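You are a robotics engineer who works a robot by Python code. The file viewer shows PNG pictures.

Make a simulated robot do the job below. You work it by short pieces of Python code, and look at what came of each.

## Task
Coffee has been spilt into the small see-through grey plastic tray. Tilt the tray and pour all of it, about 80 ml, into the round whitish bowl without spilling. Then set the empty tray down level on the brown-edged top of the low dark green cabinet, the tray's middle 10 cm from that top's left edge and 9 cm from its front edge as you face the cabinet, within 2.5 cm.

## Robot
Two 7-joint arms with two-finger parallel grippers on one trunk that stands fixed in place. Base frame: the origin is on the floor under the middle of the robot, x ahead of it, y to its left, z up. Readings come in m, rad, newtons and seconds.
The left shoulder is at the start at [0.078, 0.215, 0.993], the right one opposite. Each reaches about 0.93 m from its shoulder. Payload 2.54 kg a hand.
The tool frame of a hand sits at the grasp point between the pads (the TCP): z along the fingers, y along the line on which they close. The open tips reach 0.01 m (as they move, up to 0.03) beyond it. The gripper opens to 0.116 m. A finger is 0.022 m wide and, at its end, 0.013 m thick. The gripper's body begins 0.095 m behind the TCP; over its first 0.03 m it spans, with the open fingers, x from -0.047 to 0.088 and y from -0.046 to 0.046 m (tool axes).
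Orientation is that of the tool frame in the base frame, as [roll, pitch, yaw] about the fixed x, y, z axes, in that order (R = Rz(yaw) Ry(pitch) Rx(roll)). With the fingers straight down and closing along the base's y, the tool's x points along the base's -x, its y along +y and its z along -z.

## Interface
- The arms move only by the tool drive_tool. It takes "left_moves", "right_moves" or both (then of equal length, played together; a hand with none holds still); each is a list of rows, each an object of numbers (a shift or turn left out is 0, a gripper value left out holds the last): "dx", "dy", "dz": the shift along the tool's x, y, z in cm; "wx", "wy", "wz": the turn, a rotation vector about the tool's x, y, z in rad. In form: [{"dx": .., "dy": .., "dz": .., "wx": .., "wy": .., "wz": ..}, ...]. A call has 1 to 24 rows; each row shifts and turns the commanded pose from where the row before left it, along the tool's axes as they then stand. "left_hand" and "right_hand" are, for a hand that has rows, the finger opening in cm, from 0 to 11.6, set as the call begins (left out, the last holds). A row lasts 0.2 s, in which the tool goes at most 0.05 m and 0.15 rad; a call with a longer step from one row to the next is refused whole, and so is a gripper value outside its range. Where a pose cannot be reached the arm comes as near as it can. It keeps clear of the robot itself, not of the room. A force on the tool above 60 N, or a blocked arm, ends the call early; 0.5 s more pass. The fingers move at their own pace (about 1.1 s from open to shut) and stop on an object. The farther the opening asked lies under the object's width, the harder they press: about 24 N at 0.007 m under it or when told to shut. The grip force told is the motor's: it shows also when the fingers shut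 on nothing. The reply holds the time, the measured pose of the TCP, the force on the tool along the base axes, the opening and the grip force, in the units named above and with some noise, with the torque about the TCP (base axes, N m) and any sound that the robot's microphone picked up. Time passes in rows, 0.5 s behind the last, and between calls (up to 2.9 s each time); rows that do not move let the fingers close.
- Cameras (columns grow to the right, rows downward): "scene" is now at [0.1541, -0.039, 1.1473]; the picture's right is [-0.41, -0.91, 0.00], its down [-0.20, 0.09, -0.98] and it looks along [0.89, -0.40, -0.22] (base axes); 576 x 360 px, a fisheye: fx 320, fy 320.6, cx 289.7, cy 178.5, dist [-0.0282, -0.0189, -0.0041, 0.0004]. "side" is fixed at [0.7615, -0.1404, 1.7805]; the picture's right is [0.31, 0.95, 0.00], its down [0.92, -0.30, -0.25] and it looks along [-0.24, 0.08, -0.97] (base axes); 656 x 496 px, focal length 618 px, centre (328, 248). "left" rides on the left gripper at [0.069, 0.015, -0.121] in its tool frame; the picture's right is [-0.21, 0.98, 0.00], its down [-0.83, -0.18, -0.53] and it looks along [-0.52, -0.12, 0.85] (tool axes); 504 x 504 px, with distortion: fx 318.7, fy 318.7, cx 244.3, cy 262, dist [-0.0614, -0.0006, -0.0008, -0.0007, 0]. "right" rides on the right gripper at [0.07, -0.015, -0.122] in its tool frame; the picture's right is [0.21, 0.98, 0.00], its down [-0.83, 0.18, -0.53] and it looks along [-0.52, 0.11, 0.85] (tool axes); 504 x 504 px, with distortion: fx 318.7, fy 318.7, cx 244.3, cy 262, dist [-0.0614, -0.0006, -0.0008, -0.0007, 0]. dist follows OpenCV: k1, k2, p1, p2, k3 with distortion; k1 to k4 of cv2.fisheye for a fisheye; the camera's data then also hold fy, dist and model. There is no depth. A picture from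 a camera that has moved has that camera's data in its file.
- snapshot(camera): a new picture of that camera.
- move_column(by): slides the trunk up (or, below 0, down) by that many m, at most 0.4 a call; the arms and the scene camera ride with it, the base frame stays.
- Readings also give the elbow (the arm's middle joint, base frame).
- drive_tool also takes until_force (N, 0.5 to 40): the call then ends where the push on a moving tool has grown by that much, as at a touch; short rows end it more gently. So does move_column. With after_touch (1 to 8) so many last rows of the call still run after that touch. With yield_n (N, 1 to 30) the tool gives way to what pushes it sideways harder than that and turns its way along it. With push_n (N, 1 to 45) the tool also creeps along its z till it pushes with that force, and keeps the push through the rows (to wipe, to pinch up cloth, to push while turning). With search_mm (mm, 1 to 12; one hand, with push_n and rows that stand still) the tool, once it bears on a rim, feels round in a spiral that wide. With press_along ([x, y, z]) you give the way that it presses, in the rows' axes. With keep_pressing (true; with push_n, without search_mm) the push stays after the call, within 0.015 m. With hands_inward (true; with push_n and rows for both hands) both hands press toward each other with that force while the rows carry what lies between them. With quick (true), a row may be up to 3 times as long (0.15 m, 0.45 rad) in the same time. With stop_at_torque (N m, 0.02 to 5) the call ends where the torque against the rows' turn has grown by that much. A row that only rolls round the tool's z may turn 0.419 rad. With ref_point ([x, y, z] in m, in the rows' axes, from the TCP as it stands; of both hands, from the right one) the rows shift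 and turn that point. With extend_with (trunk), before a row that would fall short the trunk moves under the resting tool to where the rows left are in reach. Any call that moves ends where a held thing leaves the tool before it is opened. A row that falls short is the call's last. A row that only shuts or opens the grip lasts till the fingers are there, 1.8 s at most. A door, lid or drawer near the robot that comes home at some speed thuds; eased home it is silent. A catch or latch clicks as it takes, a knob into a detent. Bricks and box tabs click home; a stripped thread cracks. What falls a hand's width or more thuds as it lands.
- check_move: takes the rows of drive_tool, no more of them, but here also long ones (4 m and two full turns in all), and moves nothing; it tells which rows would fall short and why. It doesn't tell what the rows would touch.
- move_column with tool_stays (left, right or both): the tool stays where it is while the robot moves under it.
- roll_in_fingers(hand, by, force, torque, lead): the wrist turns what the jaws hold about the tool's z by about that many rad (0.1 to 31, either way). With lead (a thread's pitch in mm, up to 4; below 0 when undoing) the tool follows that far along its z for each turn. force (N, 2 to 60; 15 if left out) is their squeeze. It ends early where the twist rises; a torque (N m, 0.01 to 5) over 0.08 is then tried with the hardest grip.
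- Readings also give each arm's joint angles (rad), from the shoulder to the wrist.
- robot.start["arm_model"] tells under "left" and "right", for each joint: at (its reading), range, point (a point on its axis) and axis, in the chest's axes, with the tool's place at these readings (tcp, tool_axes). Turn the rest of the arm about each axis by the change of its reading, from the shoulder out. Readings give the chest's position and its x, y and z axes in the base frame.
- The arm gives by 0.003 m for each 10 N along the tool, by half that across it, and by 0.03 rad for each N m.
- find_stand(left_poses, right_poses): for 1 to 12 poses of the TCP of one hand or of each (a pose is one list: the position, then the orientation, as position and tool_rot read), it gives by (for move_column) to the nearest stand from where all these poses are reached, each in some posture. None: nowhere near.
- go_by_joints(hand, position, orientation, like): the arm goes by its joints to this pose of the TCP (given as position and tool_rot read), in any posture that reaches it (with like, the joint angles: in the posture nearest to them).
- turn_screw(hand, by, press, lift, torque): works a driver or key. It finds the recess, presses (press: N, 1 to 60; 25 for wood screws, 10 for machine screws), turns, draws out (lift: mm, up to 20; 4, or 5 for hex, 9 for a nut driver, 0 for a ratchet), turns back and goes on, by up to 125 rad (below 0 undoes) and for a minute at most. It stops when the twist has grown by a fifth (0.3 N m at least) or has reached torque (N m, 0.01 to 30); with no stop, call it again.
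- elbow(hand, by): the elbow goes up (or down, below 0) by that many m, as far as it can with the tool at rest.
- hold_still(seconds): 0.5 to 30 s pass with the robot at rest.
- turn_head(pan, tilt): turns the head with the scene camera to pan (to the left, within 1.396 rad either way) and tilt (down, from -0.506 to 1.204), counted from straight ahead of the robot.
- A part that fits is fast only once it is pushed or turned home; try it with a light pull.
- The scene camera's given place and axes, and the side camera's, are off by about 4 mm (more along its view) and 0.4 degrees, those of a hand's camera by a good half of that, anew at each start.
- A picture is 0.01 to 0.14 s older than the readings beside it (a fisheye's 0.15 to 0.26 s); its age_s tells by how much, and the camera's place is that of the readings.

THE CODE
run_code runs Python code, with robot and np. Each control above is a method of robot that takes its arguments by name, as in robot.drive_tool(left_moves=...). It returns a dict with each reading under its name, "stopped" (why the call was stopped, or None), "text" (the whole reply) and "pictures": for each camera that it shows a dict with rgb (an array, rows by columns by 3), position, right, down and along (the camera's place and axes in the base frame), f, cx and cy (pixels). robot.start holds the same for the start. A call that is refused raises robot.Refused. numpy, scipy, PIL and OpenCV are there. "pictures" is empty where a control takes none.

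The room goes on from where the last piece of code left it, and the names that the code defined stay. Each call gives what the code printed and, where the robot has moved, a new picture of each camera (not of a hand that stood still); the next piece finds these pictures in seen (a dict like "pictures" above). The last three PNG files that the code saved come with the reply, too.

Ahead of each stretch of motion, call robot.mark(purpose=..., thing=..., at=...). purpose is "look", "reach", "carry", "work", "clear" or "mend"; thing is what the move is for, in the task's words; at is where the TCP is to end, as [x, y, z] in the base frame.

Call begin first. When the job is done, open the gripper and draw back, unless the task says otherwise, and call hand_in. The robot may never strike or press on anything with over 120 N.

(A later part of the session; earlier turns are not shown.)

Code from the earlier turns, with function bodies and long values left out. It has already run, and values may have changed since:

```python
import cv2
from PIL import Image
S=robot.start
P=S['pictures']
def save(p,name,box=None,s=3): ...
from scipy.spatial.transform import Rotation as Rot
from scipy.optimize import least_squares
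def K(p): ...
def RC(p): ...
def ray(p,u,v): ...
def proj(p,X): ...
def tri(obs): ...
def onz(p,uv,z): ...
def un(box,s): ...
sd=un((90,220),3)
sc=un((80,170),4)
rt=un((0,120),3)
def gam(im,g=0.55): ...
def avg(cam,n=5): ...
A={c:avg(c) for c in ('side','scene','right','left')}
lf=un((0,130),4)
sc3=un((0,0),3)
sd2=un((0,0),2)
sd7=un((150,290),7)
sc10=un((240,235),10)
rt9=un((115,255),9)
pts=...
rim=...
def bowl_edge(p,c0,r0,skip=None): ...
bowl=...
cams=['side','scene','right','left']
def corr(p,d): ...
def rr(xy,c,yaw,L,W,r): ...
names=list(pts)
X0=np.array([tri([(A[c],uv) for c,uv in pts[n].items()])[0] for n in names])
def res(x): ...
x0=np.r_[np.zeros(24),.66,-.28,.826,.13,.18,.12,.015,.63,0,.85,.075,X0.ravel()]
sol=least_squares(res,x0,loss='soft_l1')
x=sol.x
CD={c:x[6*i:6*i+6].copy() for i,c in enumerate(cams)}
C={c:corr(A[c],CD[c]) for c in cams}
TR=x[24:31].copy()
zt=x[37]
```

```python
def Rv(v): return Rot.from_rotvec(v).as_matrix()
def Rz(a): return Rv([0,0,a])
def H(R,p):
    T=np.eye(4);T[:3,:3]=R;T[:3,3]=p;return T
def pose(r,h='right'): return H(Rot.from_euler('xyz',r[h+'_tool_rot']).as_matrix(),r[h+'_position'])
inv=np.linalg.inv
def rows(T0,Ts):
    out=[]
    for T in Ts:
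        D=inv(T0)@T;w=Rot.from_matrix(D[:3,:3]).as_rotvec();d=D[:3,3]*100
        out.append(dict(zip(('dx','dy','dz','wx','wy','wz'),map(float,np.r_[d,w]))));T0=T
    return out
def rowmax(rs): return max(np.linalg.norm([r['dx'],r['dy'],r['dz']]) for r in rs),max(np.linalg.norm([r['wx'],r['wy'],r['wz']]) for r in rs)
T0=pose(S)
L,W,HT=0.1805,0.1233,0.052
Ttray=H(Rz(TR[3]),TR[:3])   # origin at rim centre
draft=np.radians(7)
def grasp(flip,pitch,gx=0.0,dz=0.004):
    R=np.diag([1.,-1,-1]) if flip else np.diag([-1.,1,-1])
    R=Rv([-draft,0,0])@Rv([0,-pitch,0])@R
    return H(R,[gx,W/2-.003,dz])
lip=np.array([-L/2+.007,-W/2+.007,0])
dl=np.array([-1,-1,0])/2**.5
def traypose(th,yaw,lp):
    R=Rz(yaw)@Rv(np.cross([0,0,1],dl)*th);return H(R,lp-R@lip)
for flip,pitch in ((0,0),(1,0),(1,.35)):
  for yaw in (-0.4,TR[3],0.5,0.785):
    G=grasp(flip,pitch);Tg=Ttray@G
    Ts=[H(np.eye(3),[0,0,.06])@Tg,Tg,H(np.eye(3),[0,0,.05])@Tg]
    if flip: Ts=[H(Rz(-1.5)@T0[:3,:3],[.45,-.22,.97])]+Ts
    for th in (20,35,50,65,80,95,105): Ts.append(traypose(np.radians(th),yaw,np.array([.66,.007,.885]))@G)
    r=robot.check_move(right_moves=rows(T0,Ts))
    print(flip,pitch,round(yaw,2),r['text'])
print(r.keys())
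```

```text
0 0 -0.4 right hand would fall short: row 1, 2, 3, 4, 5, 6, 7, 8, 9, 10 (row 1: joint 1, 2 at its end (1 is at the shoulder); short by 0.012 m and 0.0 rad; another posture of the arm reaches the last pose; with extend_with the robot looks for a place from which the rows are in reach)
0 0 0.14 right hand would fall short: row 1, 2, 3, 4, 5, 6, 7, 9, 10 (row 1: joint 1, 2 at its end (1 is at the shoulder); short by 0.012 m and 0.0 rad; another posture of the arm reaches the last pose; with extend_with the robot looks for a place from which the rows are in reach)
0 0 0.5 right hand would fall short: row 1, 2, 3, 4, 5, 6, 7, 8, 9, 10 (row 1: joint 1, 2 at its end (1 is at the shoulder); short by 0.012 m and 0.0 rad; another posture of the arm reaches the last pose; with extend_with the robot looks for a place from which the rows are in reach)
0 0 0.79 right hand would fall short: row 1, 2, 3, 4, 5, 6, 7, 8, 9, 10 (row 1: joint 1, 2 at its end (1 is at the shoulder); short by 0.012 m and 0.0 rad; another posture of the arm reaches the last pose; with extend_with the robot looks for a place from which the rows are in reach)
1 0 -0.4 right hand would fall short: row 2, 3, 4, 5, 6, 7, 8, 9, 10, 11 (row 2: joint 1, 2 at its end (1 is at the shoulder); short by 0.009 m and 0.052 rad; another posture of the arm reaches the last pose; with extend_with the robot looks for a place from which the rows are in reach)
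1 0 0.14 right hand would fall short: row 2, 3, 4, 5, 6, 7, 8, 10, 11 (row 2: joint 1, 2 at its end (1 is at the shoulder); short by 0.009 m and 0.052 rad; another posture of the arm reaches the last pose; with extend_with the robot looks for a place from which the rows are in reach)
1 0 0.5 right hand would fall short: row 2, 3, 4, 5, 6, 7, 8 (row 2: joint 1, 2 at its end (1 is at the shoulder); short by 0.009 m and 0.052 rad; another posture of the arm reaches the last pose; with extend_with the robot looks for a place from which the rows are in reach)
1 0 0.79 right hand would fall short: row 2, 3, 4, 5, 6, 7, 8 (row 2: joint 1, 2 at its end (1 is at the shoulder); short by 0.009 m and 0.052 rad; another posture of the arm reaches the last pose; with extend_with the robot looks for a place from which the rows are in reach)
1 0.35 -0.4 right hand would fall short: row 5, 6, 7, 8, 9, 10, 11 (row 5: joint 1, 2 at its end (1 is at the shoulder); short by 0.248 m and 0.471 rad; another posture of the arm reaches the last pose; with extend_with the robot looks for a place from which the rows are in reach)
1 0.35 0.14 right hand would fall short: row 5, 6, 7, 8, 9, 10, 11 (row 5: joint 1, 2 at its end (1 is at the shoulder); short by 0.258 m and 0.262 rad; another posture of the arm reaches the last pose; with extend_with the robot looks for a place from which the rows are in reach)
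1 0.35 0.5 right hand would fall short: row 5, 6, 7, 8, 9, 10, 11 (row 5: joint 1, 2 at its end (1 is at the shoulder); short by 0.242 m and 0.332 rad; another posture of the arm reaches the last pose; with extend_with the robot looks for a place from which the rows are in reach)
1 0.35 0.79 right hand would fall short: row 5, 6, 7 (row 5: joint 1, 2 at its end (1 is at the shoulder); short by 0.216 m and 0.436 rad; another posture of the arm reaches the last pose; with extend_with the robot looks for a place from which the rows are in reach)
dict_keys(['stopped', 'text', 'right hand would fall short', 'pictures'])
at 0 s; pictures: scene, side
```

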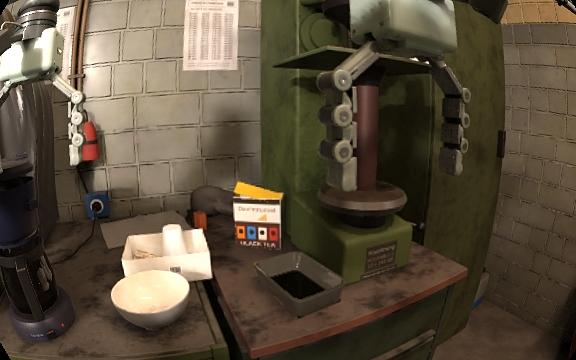

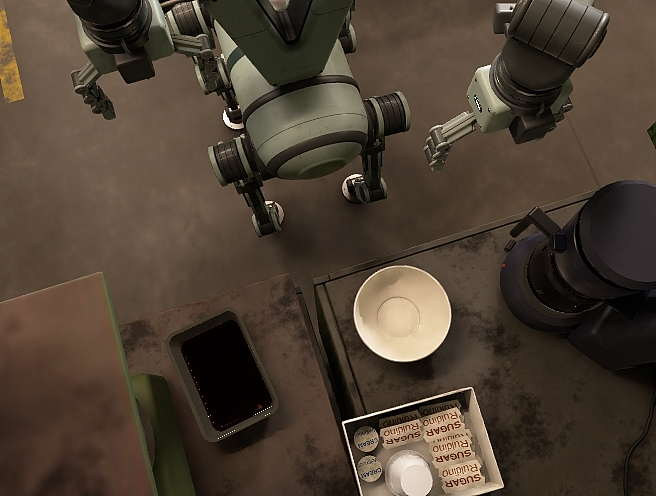

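```python
AM=S['arm_model'];CH=np.array(S['chest position'])
def fk(h,q,ch=None,full=False):
    ch=CH if ch is None else ch
    m=AM[h];T=H(np.eye(3),ch);ps=[];ax=[]
    for i in range(7):
        p=np.array(m['point'][i]);a=np.array(m['axis'][i]);a=a/np.linalg.norm(a)
        ps.append(T[:3,:3]@p+T[:3,3]);ax.append(T[:3,:3]@a)
        R=cv2.Rodrigues(a*(q[i]-m['at'][i]))[0];T=T@H(R,p-R@p)
    E=T@H(Rot.from_matrix(np.array(m['tool_axes']).T).as_matrix(),m['tcp'])
    return (E,np.array(ps),np.array(ax)) if full else E
def ik(h,T,q0,it=60,cen=0.0,ch=None):
    q=np.array(q0,float);rg=np.array(AM[h]['range']);mid=rg.mean(1);hw=(rg[:,1]-rg[:,0])/2
    for k in range(it):
        E,ps,ax=fk(h,q,ch,True)
        e=np.r_[T[:3,3]-E[:3,3],.3*cv2.Rodrigues(T[:3,:3]@E[:3,:3].T)[0].ravel()]
        if np.linalg.norm(e)<1e-4 and k>0:break
        J=np.r_[np.cross(ax,E[:3,3]-ps).T,.3*ax.T]
        Jp=J.T@inv(J@J.T+1e-4*np.eye(6));dq=Jp@e
        if k==0 and cen: dq+=(np.eye(7)-Jp@J)@(-cen*((q-mid)/hw)**3)
        dq*=min(1,.3/np.abs(dq).max());q=np.clip(q+dq,rg[:,0]+.02,rg[:,1]-.02)
    return q,np.linalg.norm(e)
qR=np.array(S['right_joint angles']);qL=np.array(S['left_joint angles'])
print(fk('right',qR)[:3,3])
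rng=np.random.default_rng(0)
for flip,pitch in ((0,0),(1,.35)):
    G=grasp(flip,pitch);Tp=H(np.eye(3),[-.05,0,.09])@Ttray@G
    out=[];rg=np.array(AM['right']['range'])
    for _ in range(200):
        q,e=ik('right',Tp,rng.uniform(rg[:,0],rg[:,1]))
        if e<1e-3 and q[1]<1.5:
            path=np.array([fk('right',qR+(q-qR)*s)[:3,3] for s in np.linspace(0,1,21)])
            d=path[-1]-path[0];d/=np.linalg.norm(d);dev=np.linalg.norm(np.cross(path-path[0],d),axis=1).max()
            out.append((dev,path[:,2].min(),q,fk('right',q,full=True)[1][3]))
    out.sort(key=lambda a:a[0]);print(flip,pitch,Tp[:3,3],len(out))
    for o in out[::max(1,len(out)//14)]:print(round(o[0],3),round(o[1],3),o[2].round(2),o[3].round(2))
```

```text
[ 0.3411 -0.224   1.1011]
0 0 [ 0.6018 -0.2242  0.9199] 44
0.152 0.873 [ 2.44  0.41 -2.55  1.45 -0.81  1.34 -2.75] [ 0.3  -0.34  1.23]
0.183 0.892 [ 2.19  0.61 -2.08  1.45 -1.16  1.59 -2.58] [ 0.33 -0.4   1.16]
0.204 0.896 [ 1.95  0.67 -1.69  1.45 -1.39  1.79 -2.52] [ 0.35 -0.42  1.1 ]
0.218 0.894 [ 1.78  0.67 -1.43  1.45 -1.54  1.93 -2.5 ] [ 0.36 -0.42  1.05]
0.224 0.893 [ 1.71  0.66 -1.33  1.45 -1.6   1.99 -2.5 ] [ 0.36 -0.41  1.04]
0.224 0.893 [ 1.71  0.66 -1.33  1.45 -1.6   1.99 -2.5 ] [ 0.36 -0.41  1.04]
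0.224 0.893 [ 1.71  0.66 -1.33  1.45 -1.6   1.99 -2.5 ] [ 0.36 -0.41  1.04]
0.224 0.893 [ 1.71  0.66 -1.33  1.45 -1.6   1.99 -2.5 ] [ 0.36 -0.41  1.04]
0.349 0.901 [ 2.33  0.53 -2.31  1.45  2.14 -1.47  0.49] [ 0.31 -0.38  1.2 ]
0.362 0.905 [ 2.26  0.58 -2.19  1.45  2.05 -1.53  0.53] [ 0.32 -0.39  1.18]
0.401 0.912 [ 2.    0.67 -1.77  1.45  1.79 -1.76  0.61] [ 0.34 -0.42  1.11]
0.432 0.913 [ 1.71  0.66 -1.32  1.45  1.54 -1.99  0.64] [ 0.36 -0.41  1.04]
0.432 0.913 [ 1.71  0.66 -1.32  1.45  1.54 -1.99  0.64] [ 0.36 -0.41  1.04]
0.432 0.913 [ 1.71  0.66 -1.32  1.45  1.54 -1.99  0.64] [ 0.36 -0.41  1.04]
0.432 0.913 [ 1.71  0.66 -1.32  1.45  1.54 -1.99  0.64] [ 0.36 -0.41  1.04]
1 0.35 [ 0.6018 -0.2242  0.9199] 69
0.143 0.891 [ 2.58  0.58 -2.55  1.79 -1.13  1.01  0.64] [ 0.25 -0.4   1.24]
0.17 0.904 [ 2.34  0.77 -2.16  1.79 -1.39  1.27  0.74] [ 0.28 -0.45  1.17]
0.191 0.906 [ 2.04  0.86 -1.76  1.79 -1.57  1.5   0.76] [ 0.3  -0.47  1.1 ]
0.195 0.906 [ 1.95  0.86 -1.65  1.79 -1.61  1.56  0.76] [ 0.31 -0.47  1.08]
0.202 0.905 [ 1.82  0.86 -1.48  1.79 -1.68  1.65  0.75] [ 0.31 -0.47  1.05]
0.208 0.904 [ 1.69  0.85 -1.31  1.79 -1.75  1.73  0.74] [ 0.32 -0.46  1.03]
0.217 0.9 [ 1.51  0.8  -1.06  1.79 -1.87  1.87  0.7 ] [ 0.34 -0.45  0.99]
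0.226 0.896 [ 1.37  0.73 -0.86  1.79 -1.98  1.99  0.66] [ 0.35 -0.44  0.95]
0.226 0.896 [ 1.37  0.73 -0.86  1.79 -1.98  1.99  0.66] [ 0.35 -0.44  0.95]
0.226 0.896 [ 1.37  0.73 -0.86  1.79 -1.98  1.99  0.66] [ 0.35 -0.44  0.95]
0.227 0.896 [ 1.37  0.73 -0.86  1.79 -1.98  1.99  0.66] [ 0.35 -0.44  0.95]
0.3 0.92 [ 2.38  0.75 -2.23  1.79  1.79 -1.23 -2.41] [ 0.27 -0.44  1.18]
0.366 0.92 [ 1.67  0.84 -1.28  1.79  1.38 -1.75 -2.41] [ 0.32 -0.46  1.02]
0.374 0.92 [ 1.58  0.82 -1.16  1.79  1.32 -1.82 -2.42] [ 0.33 -0.46  1.  ]
0.39 0.92 [ 1.38  0.73 -0.87  1.79  1.17 -1.98 -2.48] [ 0.35 -0.44  0.95]
0.391 0.92 [ 1.37  0.73 -0.86  1.79  1.16 -1.99 -2.49] [ 0.35 -0.44  0.95]
0.391 0.92 [ 1.37  0.73 -0.86  1.79  1.16 -1.99 -2.49] [ 0.35 -0.44  0.95]
0.391 0.92 [ 1.37  0.73 -0.86  1.79  1.16 -1.99 -2.49] [ 0.35 -0.44  0.95]
at 0 s; pictures: none, as the robot has not moved
```

```python
from scipy.spatial.transform import Slerp
def interp(Ta,Tb,ss):
    w=Rot.from_matrix(Ta[:3,:3].T@Tb[:3,:3]).as_rotvec()
    return [H(Ta[:3,:3]@Rv(w*s),Ta[:3,3]+(Tb[:3,3]-Ta[:3,3])*s) for s in ss]
def up(T,d): return H(np.eye(3),d)@T
rg=np.array(AM['right']['range'])
def sim(q,keys,n=10,cen=.15,verbose=False):
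    T=fk('right',q);Q=[];E=[]
    for Kk in keys:
        for Ti in interp(T,Kk,np.linspace(0,1,n+1)[1:]):
            q,e=ik('right',Ti,q,cen=cen);Q.append(q);E.append(e)
        T=Kk
        if verbose:
            _,ps,_=fk('right',q,full=True);print('   ',q.round(2),round(e,4),'tcp',T[:3,3].round(3),'wr',ps[5].round(2),'el',ps[3].round(2))
    return np.array(Q),np.array(E)
for flip,pitch,q0 in ((0,0,[2.3,.5,-2.3,1.45,-1,1.45,-2.65]),(0,.25,[2.3,.5,-2.3,1.45,-1,1.45,-2.65]),(1,.3,[2.34,.77,-2.16,1.79,-1.39,1.27,.74])):
  for yaw in (TR[3],0.5):
    G=grasp(flip,pitch);Tg=Ttray@G
    q,e=ik('right',up(Tg,[-.1,0,.1]),q0)
    Ts=[up(Tg,[0,0,.05]),Tg,up(Tg,[0,0,.05])]
    for th in (20,35,50,65,80,95,105): Ts.append(traypose(np.radians(th),yaw,np.array([.66,.007,.885]))@G)
    print(flip,pitch,round(yaw,2),q.round(2));Q,E=sim(q,Ts,verbose=True,cen=.05)
```

```text
0 0 0.14 [ 2.43  0.61 -2.32  1.64 -1.    1.47 -2.56]
    [ 2.1   0.5  -2.15  1.26 -1.14  1.5  -2.68] 0.0 tcp [ 0.652 -0.224  0.88 ] wr [ 0.65 -0.2   1.11] el [ 0.36 -0.37  1.14]
    [ 1.98  0.55 -2.06  1.3  -1.27  1.48 -2.63] 0.0 tcp [ 0.652 -0.224  0.83 ] wr [ 0.65 -0.2   1.06] el [ 0.37 -0.38  1.11]
    [ 1.99  0.55 -1.95  1.26 -1.3   1.61 -2.65] 0.0 tcp [ 0.652 -0.224  0.88 ] wr [ 0.65 -0.2   1.11] el [ 0.36 -0.38  1.11]
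    [ 1.88 -0.25 -1.72  0.42 -1.26  1.48 -2.58] 0.0 tcp [0.721 0.123 0.936] wr [0.67 0.09 1.16] el [ 0.4  -0.11  1.09]
    [ 1.92  0.1  -1.64  1.02 -1.35  1.2  -2.31] 0.0 tcp [0.71  0.109 0.968] wr [0.62 0.03 1.17] el [ 0.41 -0.23  1.11]
    [ 1.9   0.34 -1.58  1.38 -1.5   0.96 -2.13] 0.0 tcp [0.695 0.089 0.994] wr [ 0.58 -0.03  1.16] el [ 0.4  -0.31  1.1 ]
    [ 1.84  0.55 -1.55  1.66 -1.73  0.73 -1.94] 0.0 tcp [0.676 0.064 1.013] wr [ 0.54 -0.09  1.13] el [ 0.38 -0.38  1.08]
    [ 1.7   0.73 -1.47  1.87 -2.1   0.53 -1.68] 0.0 tcp [0.655 0.036 1.023] wr [ 0.5  -0.13  1.08] el [ 0.35 -0.43  1.03]
    [ 1.33  0.83 -1.19  2.02 -2.55  0.4  -1.47] 0.0 tcp [0.633 0.007 1.023] wr [ 0.48 -0.17  1.02] el [ 0.32 -0.46  0.94]
    [ 0.97  0.8  -0.89  2.07 -2.75  0.31 -1.5 ] 0.0 tcp [ 0.619 -0.012  1.018] wr [ 0.46 -0.18  0.98] el [ 0.3  -0.46  0.86]
0 0 0.5 [ 2.43  0.61 -2.32  1.64 -1.    1.47 -2.56]
    [ 2.1   0.5  -2.15  1.26 -1.14  1.5  -2.68] 0.0 tcp [ 0.652 -0.224  0.88 ] wr [ 0.65 -0.2   1.11] el [ 0.36 -0.37  1.14]
    [ 1.98  0.55 -2.06  1.3  -1.27  1.48 -2.63] 0.0 tcp [ 0.652 -0.224  0.83 ] wr [ 0.65 -0.2   1.06] el [ 0.37 -0.38  1.11]
    [ 1.99  0.55 -1.95  1.26 -1.3   1.61 -2.65] 0.0 tcp [ 0.652 -0.224  0.88 ] wr [ 0.65 -0.2   1.11] el [ 0.36 -0.38  1.11]
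    [ 1.9  -0.11 -1.65  0.74 -1.23  1.46 -2.76] 0.0 tcp [0.676 0.137 0.936] wr [0.64 0.08 1.16] el [ 0.41 -0.16  1.1 ]
    [ 1.87  0.15 -1.53  1.08 -1.26  1.25 -2.66] 0.0 tcp [0.671 0.12  0.968] wr [0.62 0.01 1.17] el [ 0.41 -0.25  1.1 ]
    [ 1.78  0.37 -1.41  1.33 -1.3   1.06 -2.62] 0.0 tcp [0.664 0.096 0.994] wr [ 0.6  -0.06  1.16] el [ 0.4  -0.32  1.07]
    [ 1.64  0.55 -1.28  1.53 -1.3   0.87 -2.64] 0.0 tcp [0.655 0.066 1.013] wr [ 0.58 -0.12  1.13] el [ 0.39 -0.38  1.02]
    [ 1.43  0.69 -1.12  1.67 -1.25  0.68 -2.76] 0.0 tcp [0.645 0.032 1.023] wr [ 0.56 -0.18  1.08] el [ 0.36 -0.42  0.96]
    [ 1.08  0.71 -0.8   1.76 -1.17  0.59 -2.98] 0.0001 tcp [ 0.635 -0.002  1.023] wr [ 0.55 -0.22  1.02] el [ 0.33 -0.43  0.87]
    [ 0.67  0.24 -0.13  1.78 -1.54  1.02 -2.98] 0.014 tcp [ 0.628 -0.025  1.018] wr [ 0.54 -0.24  0.98] el [ 0.31 -0.3   0.74]
0 0.25 0.14 [ 2.54  0.72 -2.36  1.87 -1.18  1.26 -2.43]
    [ 2.19  0.64 -2.18  1.54 -1.31  1.26 -2.53] 0.0 tcp [ 0.652 -0.224  0.88 ] wr [ 0.59 -0.2   1.11] el [ 0.32 -0.41  1.15]
    [ 2.05  0.68 -2.09  1.58 -1.45  1.25 -2.47] 0.0 tcp [ 0.652 -0.224  0.83 ] wr [ 0.59 -0.2   1.06] el [ 0.33 -0.42  1.11]
    [ 2.05  0.7  -1.96  1.54 -1.45  1.39 -2.51] 0.0 tcp [ 0.652 -0.224  0.88 ] wr [ 0.59 -0.2   1.11] el [ 0.33 -0.43  1.12]
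    [ 1.93 -0.02 -1.74  0.97 -1.48  1.22 -2.23] 0.0 tcp [0.721 0.123 0.936] wr [0.61 0.08 1.14] el [ 0.41 -0.19  1.11]
    [ 1.95  0.2  -1.7   1.32 -1.65  1.   -1.99] 0.0 tcp [0.71  0.109 0.968] wr [0.57 0.03 1.14] el [ 0.4  -0.27  1.12]
    [ 1.93  0.4  -1.67  1.6  -1.92  0.82 -1.71] 0.0 tcp [0.695 0.089 0.994] wr [ 0.53 -0.02  1.12] el [ 0.39 -0.33  1.11]
    [ 1.8   0.57 -1.58  1.82 -2.32  0.72 -1.42] 0.0 tcp [0.676 0.064 1.013] wr [ 0.5  -0.07  1.09] el [ 0.38 -0.39  1.06]
    [ 1.52  0.7  -1.37  1.99 -2.76  0.68 -1.2 ] 0.0 tcp [0.655 0.036 1.023] wr [ 0.47 -0.11  1.04] el [ 0.36 -0.42  0.98]
    [ 0.76  0.48 -0.64  2.09 -2.84  0.63 -1.76] 0.0001 tcp [0.633 0.007 1.023] wr [ 0.45 -0.13  0.98] el [ 0.31 -0.37  0.78]
    [ 0.53  0.36 -0.47  2.12 -2.84  0.45 -1.94] 0.0001 tcp [ 0.619 -0.012  1.018] wr [ 0.44 -0.14  0.94] el [ 0.26 -0.33  0.72]
0 0.25 0.5 [ 2.54  0.72 -2.36  1.87 -1.18  1.26 -2.43]
    [ 2.19  0.64 -2.18  1.54 -1.31  1.26 -2.53] 0.0 tcp [ 0.652 -0.224  0.88 ] wr [ 0.59 -0.2   1.11] el [ 0.32 -0.41  1.15]
    [ 2.05  0.68 -2.09  1.58 -1.45  1.25 -2.47] 0.0 tcp [ 0.652 -0.224  0.83 ] wr [ 0.59 -0.2   1.06] el [ 0.33 -0.42  1.11]
    [ 2.05  0.7  -1.96  1.54 -1.45  1.39 -2.51] 0.0 tcp [ 0.652 -0.224  0.88 ] wr [ 0.59 -0.2   1.11] el [ 0.33 -0.43  1.12]
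    [ 1.91  0.09 -1.67  1.16 -1.41  1.17 -2.51] 0.0 tcp [0.676 0.137 0.936] wr [0.59 0.06 1.14] el [ 0.41 -0.23  1.11]
    [ 1.87  0.3  -1.58  1.39 -1.48  0.97 -2.42] 0.0 tcp [0.671 0.12  0.968] wr [ 0.57 -0.    1.14] el [ 0.41 -0.3   1.09]
    [ 1.78  0.48 -1.49  1.58 -1.57  0.77 -2.34] 0.0 tcp [0.664 0.096 0.994] wr [ 0.55 -0.07  1.12] el [ 0.39 -0.36  1.06]
    [ 1.66  0.65 -1.41  1.74 -1.64  0.53 -2.29] 0.0 tcp [0.655 0.066 1.013] wr [ 0.54 -0.12  1.09] el [ 0.37 -0.41  1.02]
    [ 1.5   0.79 -1.35  1.84 -1.68  0.26 -2.29] 0.0 tcp [0.645 0.032 1.023] wr [ 0.52 -0.17  1.04] el [ 0.34 -0.45  0.98]
    [ 1.11  0.81 -1.01  1.9  -1.35  0.13 -2.79] 0.0001 tcp [ 0.635 -0.002  1.023] wr [ 0.51 -0.2   0.98] el [ 0.31 -0.46  0.89]
    [ 0.57  0.37 -0.3   1.9  -1.53  0.56 -2.98] 0.0088 tcp [ 0.628 -0.025  1.018] wr [ 0.51 -0.21  0.94] el [ 0.27 -0.33  0.73]
1 0.3 0.14 [ 2.41  0.83 -2.16  1.91 -1.34  1.35  0.78]
    [ 2.12  0.7  -2.06  1.59 -1.44  1.3   0.66] 0.0 tcp [ 0.652 -0.224  0.88 ] wr [ 0.58 -0.21  1.1 ] el [ 0.32 -0.43  1.13]
    [ 2.    0.73 -2.01  1.63 -1.55  1.27  0.71] 0.0 tcp [ 0.652 -0.224  0.83 ] wr [ 0.58 -0.21  1.05] el [ 0.33 -0.44  1.1 ]
    [ 2.01  0.74 -1.9   1.59 -1.53  1.39  0.67] 0.0 tcp [ 0.652 -0.224  0.88 ] wr [ 0.58 -0.21  1.1 ] el [ 0.33 -0.44  1.1 ]
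    [ 1.91  0.01 -1.71  1.04 -1.57  1.2   0.97] 0.0 tcp [0.721 0.123 0.936] wr [0.6  0.08 1.14] el [ 0.41 -0.2   1.11]
    [ 1.93  0.22 -1.68  1.37 -1.75  1.    1.22] 0.0 tcp [0.71  0.109 0.968] wr [0.56 0.03 1.13] el [ 0.4  -0.27  1.11]
    [ 1.89  0.41 -1.63  1.63 -2.04  0.85  1.5 ] 0.0 tcp [0.695 0.089 0.994] wr [ 0.53 -0.02  1.11] el [ 0.39 -0.33  1.09]
    [ 1.72  0.57 -1.5   1.85 -2.43  0.78  1.75] 0.0 tcp [0.676 0.064 1.013] wr [ 0.49 -0.07  1.08] el [ 0.38 -0.39  1.04]
    [ 1.41  0.67 -1.27  2.01 -2.84  0.74  1.91] 0.0 tcp [0.655 0.036 1.023] wr [ 0.47 -0.1   1.03] el [ 0.36 -0.42  0.95]
    [ 0.65  0.33 -0.51  2.1  -2.84  0.67  1.19] 0.0001 tcp [0.633 0.007 1.023] wr [ 0.45 -0.13  0.97] el [ 0.29 -0.32  0.74]
    [ 0.46  0.23 -0.4   2.12 -2.81  0.45  1.04] 0.0 tcp [ 0.619 -0.012  1.018] wr [ 0.44 -0.14  0.93] el [ 0.25 -0.29  0.69]
1 0.3 0.5 [ 2.41  0.83 -2.16  1.91 -1.34  1.35  0.78]
    [ 2.12  0.7  -2.06  1.59 -1.44  1.3   0.66] 0.0 tcp [ 0.652 -0.224  0.88 ] wr [ 0.58 -0.21  1.1 ] el [ 0.32 -0.43  1.13]
    [ 2.    0.73 -2.01  1.63 -1.55  1.27  0.71] 0.0 tcp [ 0.652 -0.224  0.83 ] wr [ 0.58 -0.21  1.05] el [ 0.33 -0.44  1.1 ]
    [ 2.01  0.74 -1.9   1.59 -1.53  1.39  0.67] 0.0 tcp [ 0.652 -0.224  0.88 ] wr [ 0.58 -0.21  1.1 ] el [ 0.33 -0.44  1.1 ]
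    [ 1.89  0.12 -1.64  1.22 -1.49  1.14  0.68] 0.0 tcp [0.676 0.137 0.936] wr [0.58 0.06 1.14] el [ 0.41 -0.24  1.1 ]
    [ 1.85  0.32 -1.56  1.44 -1.56  0.94  0.79] 0.0 tcp [0.671 0.12  0.968] wr [ 0.56 -0.01  1.13] el [ 0.4  -0.3   1.09]
    [ 1.76  0.5  -1.49  1.63 -1.66  0.73  0.88] 0.0 tcp [0.664 0.096 0.994] wr [ 0.54 -0.07  1.11] el [ 0.39 -0.36  1.06]
    [ 1.63  0.66 -1.41  1.77 -1.78  0.5   0.96] 0.0 tcp [0.655 0.066 1.013] wr [ 0.53 -0.12  1.08] el [ 0.37 -0.41  1.01]
    [ 1.43  0.78 -1.28  1.87 -1.94  0.26  1.05] 0.0 tcp [0.645 0.032 1.023] wr [ 0.52 -0.16  1.03] el [ 0.34 -0.45  0.96]
    [ 1.13  0.82 -1.08  1.92 -2.02  0.04  1.03] 0.0 tcp [ 0.635 -0.002  1.023] wr [ 0.51 -0.19  0.97] el [ 0.31 -0.46  0.9 ]
    [ 1.03  0.85 -1.08  1.92 -1.95 -0.2   0.95] 0.0001 tcp [ 0.628 -0.025  1.018] wr [ 0.5  -0.21  0.93] el [ 0.29 -0.47  0.88]
at 0 s; pictures: none, as the robot has not moved
```

```python
TL0=pose(S,'left')
def simh(h,q,keys,n=10,cen=.05,verbose=True):
    T=fk(h,q)
    for Kk in keys:
        for Ti in interp(T,Kk,np.linspace(0,1,n+1)[1:]): q,e=ik(h,Ti,q,cen=cen)
        T=Kk
        if verbose:
            _,ps,_=fk(h,q,full=True);print('   ',q.round(2),round(e,4),'tcp',T[:3,3].round(3),'wr',ps[5].round(2),'el',ps[3].round(2))
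    return q
for pitch in (.1,.2,.35):
  for yaw in (-0.4,-0.65,-0.9):
    G=grasp(0,pitch);Tg=Ttray@G
    Ts=[up(Tg,[0,0,.06]),Tg,up(Tg,[0,0.02,.06])]
    for th in (20,35,50,65,80,95,105): Ts.append(traypose(np.radians(th),yaw,np.array([.66,.007,.885]))@G)
    r=robot.check_move(left_moves=rows(TL0,Ts))
    print(pitch,yaw,r['text'])
    if pitch==.2: simh('left',qL,Ts)
print('maker top',tri([(C['side'],sd2(1118,482)),(C['scene'],sc3(97,606)),(C['left'],(351,312))]))
print('maker',[onz(C['side'],sd2(*q),1.07) for q in [(1150,490),(1200,565),(1260,362)]],onz(C['side'],sd2(1072,415),.92),onz(C['side'],sd2(1138,680),.80))
```

```text
0.1 -0.4 left hand would fall short: row 1, 2, 3 (row 1: joint 2 at its end (1 is at the shoulder); short by 0.025 m and 0.017 rad; another posture of the arm reaches the last pose; with extend_with the robot looks for a place from which the rows are in reach)
0.1 -0.65 left hand would fall short: row 1, 2, 3 (row 1: joint 2 at its end (1 is at the shoulder); short by 0.025 m and 0.017 rad; another posture of the arm reaches the last pose; with extend_with the robot looks for a place from which the rows are in reach)
0.1 -0.9 left hand would fall short: row 1, 2, 3 (row 1: joint 2 at its end (1 is at the shoulder); short by 0.025 m and 0.017 rad; another posture of the arm reaches the last pose; with extend_with the robot looks for a place from which the rows are in reach)
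0.2 -0.4 left hand would fall short: row 1 (row 1: joint 2 at its end (1 is at the shoulder); short by 0.008 m and 0.0 rad; another posture of the arm reaches the last pose; with extend_with the robot looks for a place from which the rows are in reach)
    [ 1.86 -0.38 -1.75  0.48  1.85 -1.46  1.05] 0.0362 tcp [ 0.652 -0.224  0.89 ] wr [ 0.62 -0.18  1.12] el [0.38 0.07 1.08]
    [ 1.71 -0.38 -1.6   0.58  1.58 -1.44  1.13] 0.0013 tcp [ 0.652 -0.224  0.83 ] wr [ 0.6  -0.2   1.06] el [0.39 0.07 1.03]
    [ 1.78 -0.33 -1.49  0.63  1.55 -1.54  1.12] 0.0001 tcp [ 0.652 -0.204  0.89 ] wr [ 0.6  -0.18  1.12] el [0.4  0.08 1.06]
    [ 1.79  0.3  -1.5   1.02  1.42 -1.41  0.31] 0.0 tcp [0.772 0.075 0.936] wr [0.67 0.09 1.15] el [0.41 0.3  1.07]
    [ 1.83  0.38 -1.53  1.33  1.19 -1.37  0.51] 0.0 tcp [0.755 0.069 0.968] wr [0.6  0.06 1.15] el [0.4  0.33 1.08]
    [ 1.86  0.43 -1.57  1.58  0.93 -1.4   0.7 ] 0.0 tcp [0.732 0.059 0.994] wr [0.54 0.04 1.13] el [0.39 0.34 1.09]
    [ 1.87  0.43 -1.62  1.78  0.65 -1.5   0.85] 0.0 tcp [0.703 0.047 1.013] wr [0.49 0.02 1.1 ] el [0.39 0.34 1.09]
    [ 1.85  0.4  -1.7   1.93  0.36 -1.64  0.95] 0.0 tcp [0.671 0.034 1.023] wr [ 0.44 -0.    1.05] el [0.4  0.33 1.08]
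    [ 1.81  0.35 -1.81  2.02  0.05 -1.81  0.98] 0.0 tcp [0.637 0.021 1.023] wr [ 0.41 -0.02  0.99] el [0.41 0.32 1.07]
    [ 1.73  0.31 -1.87  2.04 -0.21 -1.91  0.93] 0.0001 tcp [0.615 0.012 1.018] wr [ 0.39 -0.02  0.95] el [0.41 0.31 1.04]
0.2 -0.65 left hand would fall short: row 1 (row 1: joint 2 at its end (1 is at the shoulder); short by 0.008 m and 0.0 rad; another posture of the arm reaches the last pose; with extend_with the robot looks for a place from which the rows are in reach)
    [ 1.86 -0.38 -1.75  0.48  1.85 -1.46  1.05] 0.0362 tcp [ 0.652 -0.224  0.89 ] wr [ 0.62 -0.18  1.12] el [0.38 0.07 1.08]
    [ 1.71 -0.38 -1.6   0.58  1.58 -1.44  1.13] 0.0013 tcp [ 0.652 -0.224  0.83 ] wr [ 0.6  -0.2   1.06] el [0.39 0.07 1.03]
    [ 1.78 -0.33 -1.49  0.63  1.55 -1.54  1.12] 0.0001 tcp [ 0.652 -0.204  0.89 ] wr [ 0.6  -0.18  1.12] el [0.4  0.08 1.06]
    [ 1.76  0.23 -1.44  0.88  1.48 -1.38 -0.01] 0.0 tcp [0.785 0.045 0.936] wr [0.69 0.09 1.15] el [0.42 0.27 1.06]
    [ 1.78  0.38 -1.45  1.27  1.25 -1.27  0.22] 0.0 tcp [0.768 0.043 0.968] wr [0.62 0.08 1.15] el [0.4  0.33 1.06]
    [ 1.78  0.48 -1.47  1.57  0.96 -1.23  0.44] 0.0 tcp [0.743 0.04  0.994] wr [0.55 0.07 1.13] el [0.39 0.36 1.06]
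    [ 1.75  0.54 -1.49  1.82  0.63 -1.27  0.63] 0.0 tcp [0.712 0.035 1.013] wr [0.49 0.06 1.1 ] el [0.38 0.38 1.05]
    [ 1.69  0.57 -1.53  2.01  0.26 -1.36  0.75] 0.0 tcp [0.677 0.031 1.023] wr [0.44 0.05 1.05] el [0.38 0.39 1.03]
    [ 1.58  0.57 -1.59  2.13 -0.14 -1.47  0.8 ] 0.0 tcp [0.641 0.026 1.023] wr [0.41 0.05 0.99] el [0.38 0.39 1.  ]
    [ 1.47  0.57 -1.62  2.16 -0.44 -1.51  0.79] 0.0001 tcp [0.618 0.023 1.018] wr [0.4  0.05 0.95] el [0.38 0.39 0.96]
0.2 -0.9 left hand would fall short: row 1 (row 1: joint 2 at its end (1 is at the shoulder); short by 0.008 m and 0.0 rad; another posture of the arm reaches the last pose; with extend_with the robot looks for a place from which the rows are in reach)
    [ 1.86 -0.38 -1.75  0.48  1.85 -1.46  1.05] 0.0362 tcp [ 0.652 -0.224  0.89 ] wr [ 0.62 -0.18  1.12] el [0.38 0.07 1.08]
    [ 1.71 -0.38 -1.6   0.58  1.58 -1.44  1.13] 0.0013 tcp [ 0.652 -0.224  0.83 ] wr [ 0.6  -0.2   1.06] el [0.39 0.07 1.03]
    [ 1.78 -0.33 -1.49  0.63  1.55 -1.54  1.12] 0.0001 tcp [ 0.652 -0.204  0.89 ] wr [ 0.6  -0.18  1.12] el [0.4  0.08 1.06]
    [ 1.74  0.13 -1.38  0.71  1.54 -1.38 -0.34] 0.0 tcp [0.791 0.013 0.936] wr [0.71 0.08 1.15] el [0.42 0.24 1.06]
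    [ 1.73  0.35 -1.37  1.18  1.35 -1.21 -0.09] 0.0 tcp [0.773 0.015 0.968] wr [0.64 0.08 1.15] el [0.41 0.32 1.05]
    [ 1.7   0.5  -1.36  1.53  1.08 -1.09  0.12] 0.0 tcp [0.748 0.018 0.994] wr [0.57 0.09 1.13] el [0.39 0.37 1.04]
    [ 1.63  0.61 -1.34  1.8   0.72 -1.03  0.34] 0.0 tcp [0.717 0.022 1.013] wr [0.51 0.1  1.1 ] el [0.38 0.4  1.01]
    [ 1.49  0.68 -1.31  2.01  0.31 -1.03  0.51] 0.0 tcp [0.682 0.026 1.023] wr [0.46 0.1  1.05] el [0.36 0.42 0.98]
    [ 1.31  0.72 -1.29  2.15 -0.16 -1.03  0.63] 0.0 tcp [0.646 0.03  1.023] wr [0.43 0.11 0.99] el [0.35 0.43 0.93]
    [ 1.15  0.73 -1.27  2.19 -0.49 -1.    0.7 ] 0.0001 tcp [0.623 0.033 1.018] wr [0.41 0.11 0.95] el [0.33 0.44 0.89]
0.35 -0.4 every row is in reach
0.35 -0.65 every row is in reach
0.35 -0.9 every row is in reach
maker top (array([0.656 , 0.196 , 1.0253]), array([0.0014, 0.0014, 0.0006]))
maker [array([0.672 , 0.1933, 1.07  ]), array([0.7227, 0.2028, 1.07  ]), array([0.6184, 0.2897, 1.07  ])] [0.5835 0.2329 0.92  ] [0.7779 0.2493 0.8   ]
at 0 s; pictures: scene, side
```

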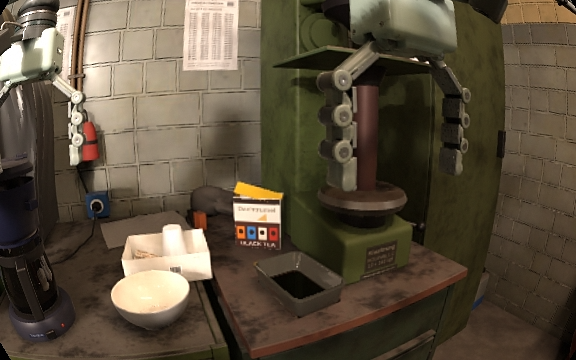

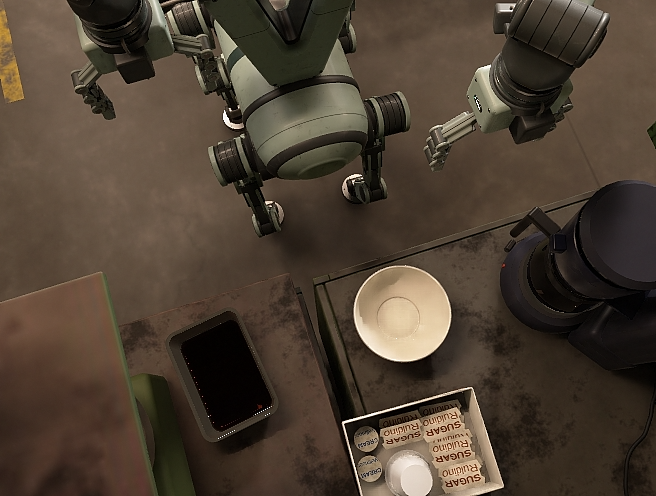

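```python
def ease(n): 
    s=np.arange(1,n+1)/n;return (1-np.cos(np.pi*s))/2
def bez(Ps,s):
    Ps=[np.array(p,float) for p in Ps]
    while len(Ps)>1: Ps=[a+(b-a)*s for a,b in zip(Ps,Ps[1:])]
    return Ps[0]
def curve(Ta,Tb,via,ss):
    Ts=interp(Ta,Tb,ss)
    for T,s in zip(Ts,ss): T[:3,3]=bez([Ta[:3,3]]+via+[Tb[:3,3]],s)
    return Ts
G=grasp(0,.33);Tg=Ttray@G;Tpre=Tg@H(np.eye(3),[0,0,-.05])
Ts=curve(TL0,Tpre,[[.585,-.17,1.0]],ease(20));rs=rows(TL0,Ts)
ck=robot.check_move(left_moves=rs)['text'];print(rowmax(rs),ck,Tpre[:3,3])
if 'every row' in ck and rowmax(rs)[0]<5:
    robot.mark(purpose='reach',thing='grey plastic tray',at=Tg[:3,3].tolist())
    r=robot.drive_tool(left_moves=rs,left_hand=3.2);cmd=Ts[-1];print(r['text'])
```

```text
(np.float64(3.7047569173115678), np.float64(0.03003036132550403)) every row is in reach [ 0.6349 -0.2207  0.8769]
time_s: 4.4
left_position: [0.6347, -0.2229, 0.8776]
left_tool_rot: [-3.009, 0.326, -2.962]
left_wrist_force: [0.2, -0.3, -0.2]
left_wrist_torque: [0.02, 0.0, 0.02]
left_gripper_width: 0.0324
left_finger_force: 0.1
left_joint angles: [2.004, -0.328, -1.976, 0.862, 1.96, -1.237, 1.286]
left_elbow: [0.3762, 0.0871, 1.1229]
right_position: [0.3394, -0.2243, 1.1008]
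right_tool_rot: [-3.141, -0.001, -3.141]
right_wrist_force: [0.3, -0.2, 0.3]
right_wrist_torque: [0.01, -0.03, 0.02]
right_gripper_width: 0.116
right_finger_force: 0.0
right_joint angles: [-0.073, 2.334, 0.824, 1.908, -0.593, 1.798, -2.314]
right_elbow: [0.1089, -0.4571, 1.2442]
left joints allow a turn about the tool's z of: [4.189, -1.745]
trunk travel left (down, up): [-0.23, 0.059]
chest position: [0.0493, 0.0003, 0.9928]
chest axes: [[1.0, 0.0, 0.0], [0.0, 1.0, 0.0], [0.0, 0.0, 1.0]]
head pan, tilt: [-0.426, 0.222]
at 4 s; pictures: scene, left, side
```

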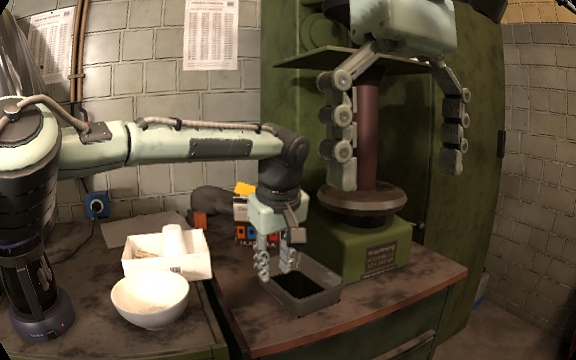

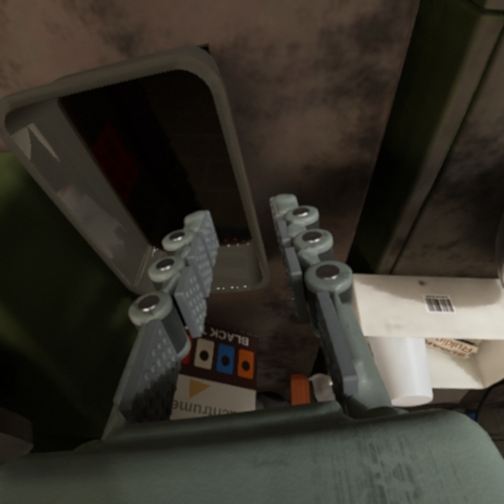

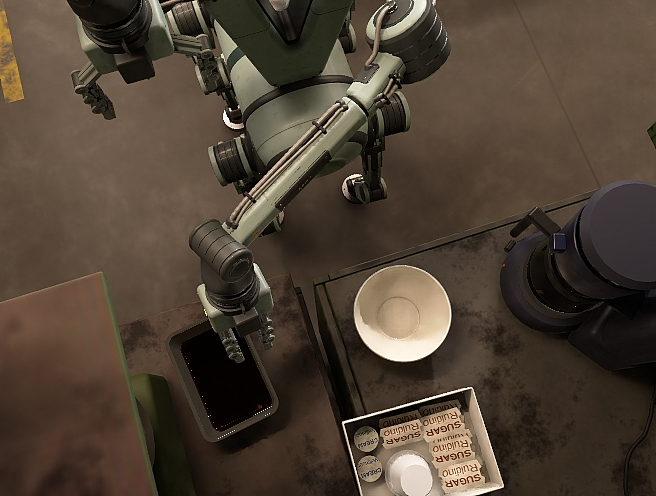

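```python
def ring(Lx,Wy,rc,z,n=8):
    o=[]
    for k,(sx,sy) in enumerate(((1,1),(-1,1),(-1,-1),(1,-1))):
        for a in np.linspace(0,np.pi/2,n)+k*np.pi/2: o.append([sx*(Lx/2-rc)+rc*np.cos(a),sy*(Wy/2-rc)+rc*np.sin(a),z])
    o=np.array(o+[o[0]]);out=[]
    for a,b in zip(o,o[1:]):
        m=max(1,int(np.linalg.norm(b-a)/.005));out+=[a+(b-a)*t/m for t in range(m)]
    return np.array(out)
def tf(T,X): return np.atleast_2d(X)@T[:3,:3].T+T[:3,3]
RIM=ring(L,W,.019,0);BOT=ring(.156,.100,.012,-HT)
def over(p,sets,name,box=None,s=3,g=.6):
    im=gam(p['rgb'],g);box=box or (0,0,im.shape[1],im.shape[0])
    im=cv2.resize(im[box[1]:box[3],box[0]:box[2]],None,fx=s,fy=s,interpolation=cv2.INTER_CUBIC)
    for X,col in sets:
        for u,v in proj(p,X):
            if abs(u)<3000 and abs(v)<3000: cv2.circle(im,(int(round((u-box[0]+.5)*s-.5)),int(round((v-box[1]+.5)*s-.5))),2,col,-1)
    Image.fromarray(im).save(name)
B={c:avg(c,3) for c in cams}
Tm=pose(r,'left');print(inv(cmd)@Tm)
pads=np.array([[sx*.011,sy*.0162,z] for sx in(1,-1) for sy in (1,-1) for z in (0,.01,.02,.03)])
sets=[(tf(Ttray,RIM),(0,255,0)),(tf(Ttray,BOT),(0,160,255)),(tf(Tm,pads),(255,0,0))]
over(B['left'],sets,'left.png',(0,20,380,360),3)
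over(corr(B['scene'],CD['scene']),sets,'scene.png',(230,180,360,330),8)
over(corr(B['right'],CD['right']),sets,'right.png',(100,230,300,430),6)
```

```text
[[ 1.      0.0003  0.0014  0.0003]
 [-0.0003  1.     -0.0035 -0.0022]
 [-0.0014  0.0035  1.     -0.0006]
 [ 0.      0.      0.      1.    ]]
at 4 s; pictures: left.png, scene.png, right.png
```

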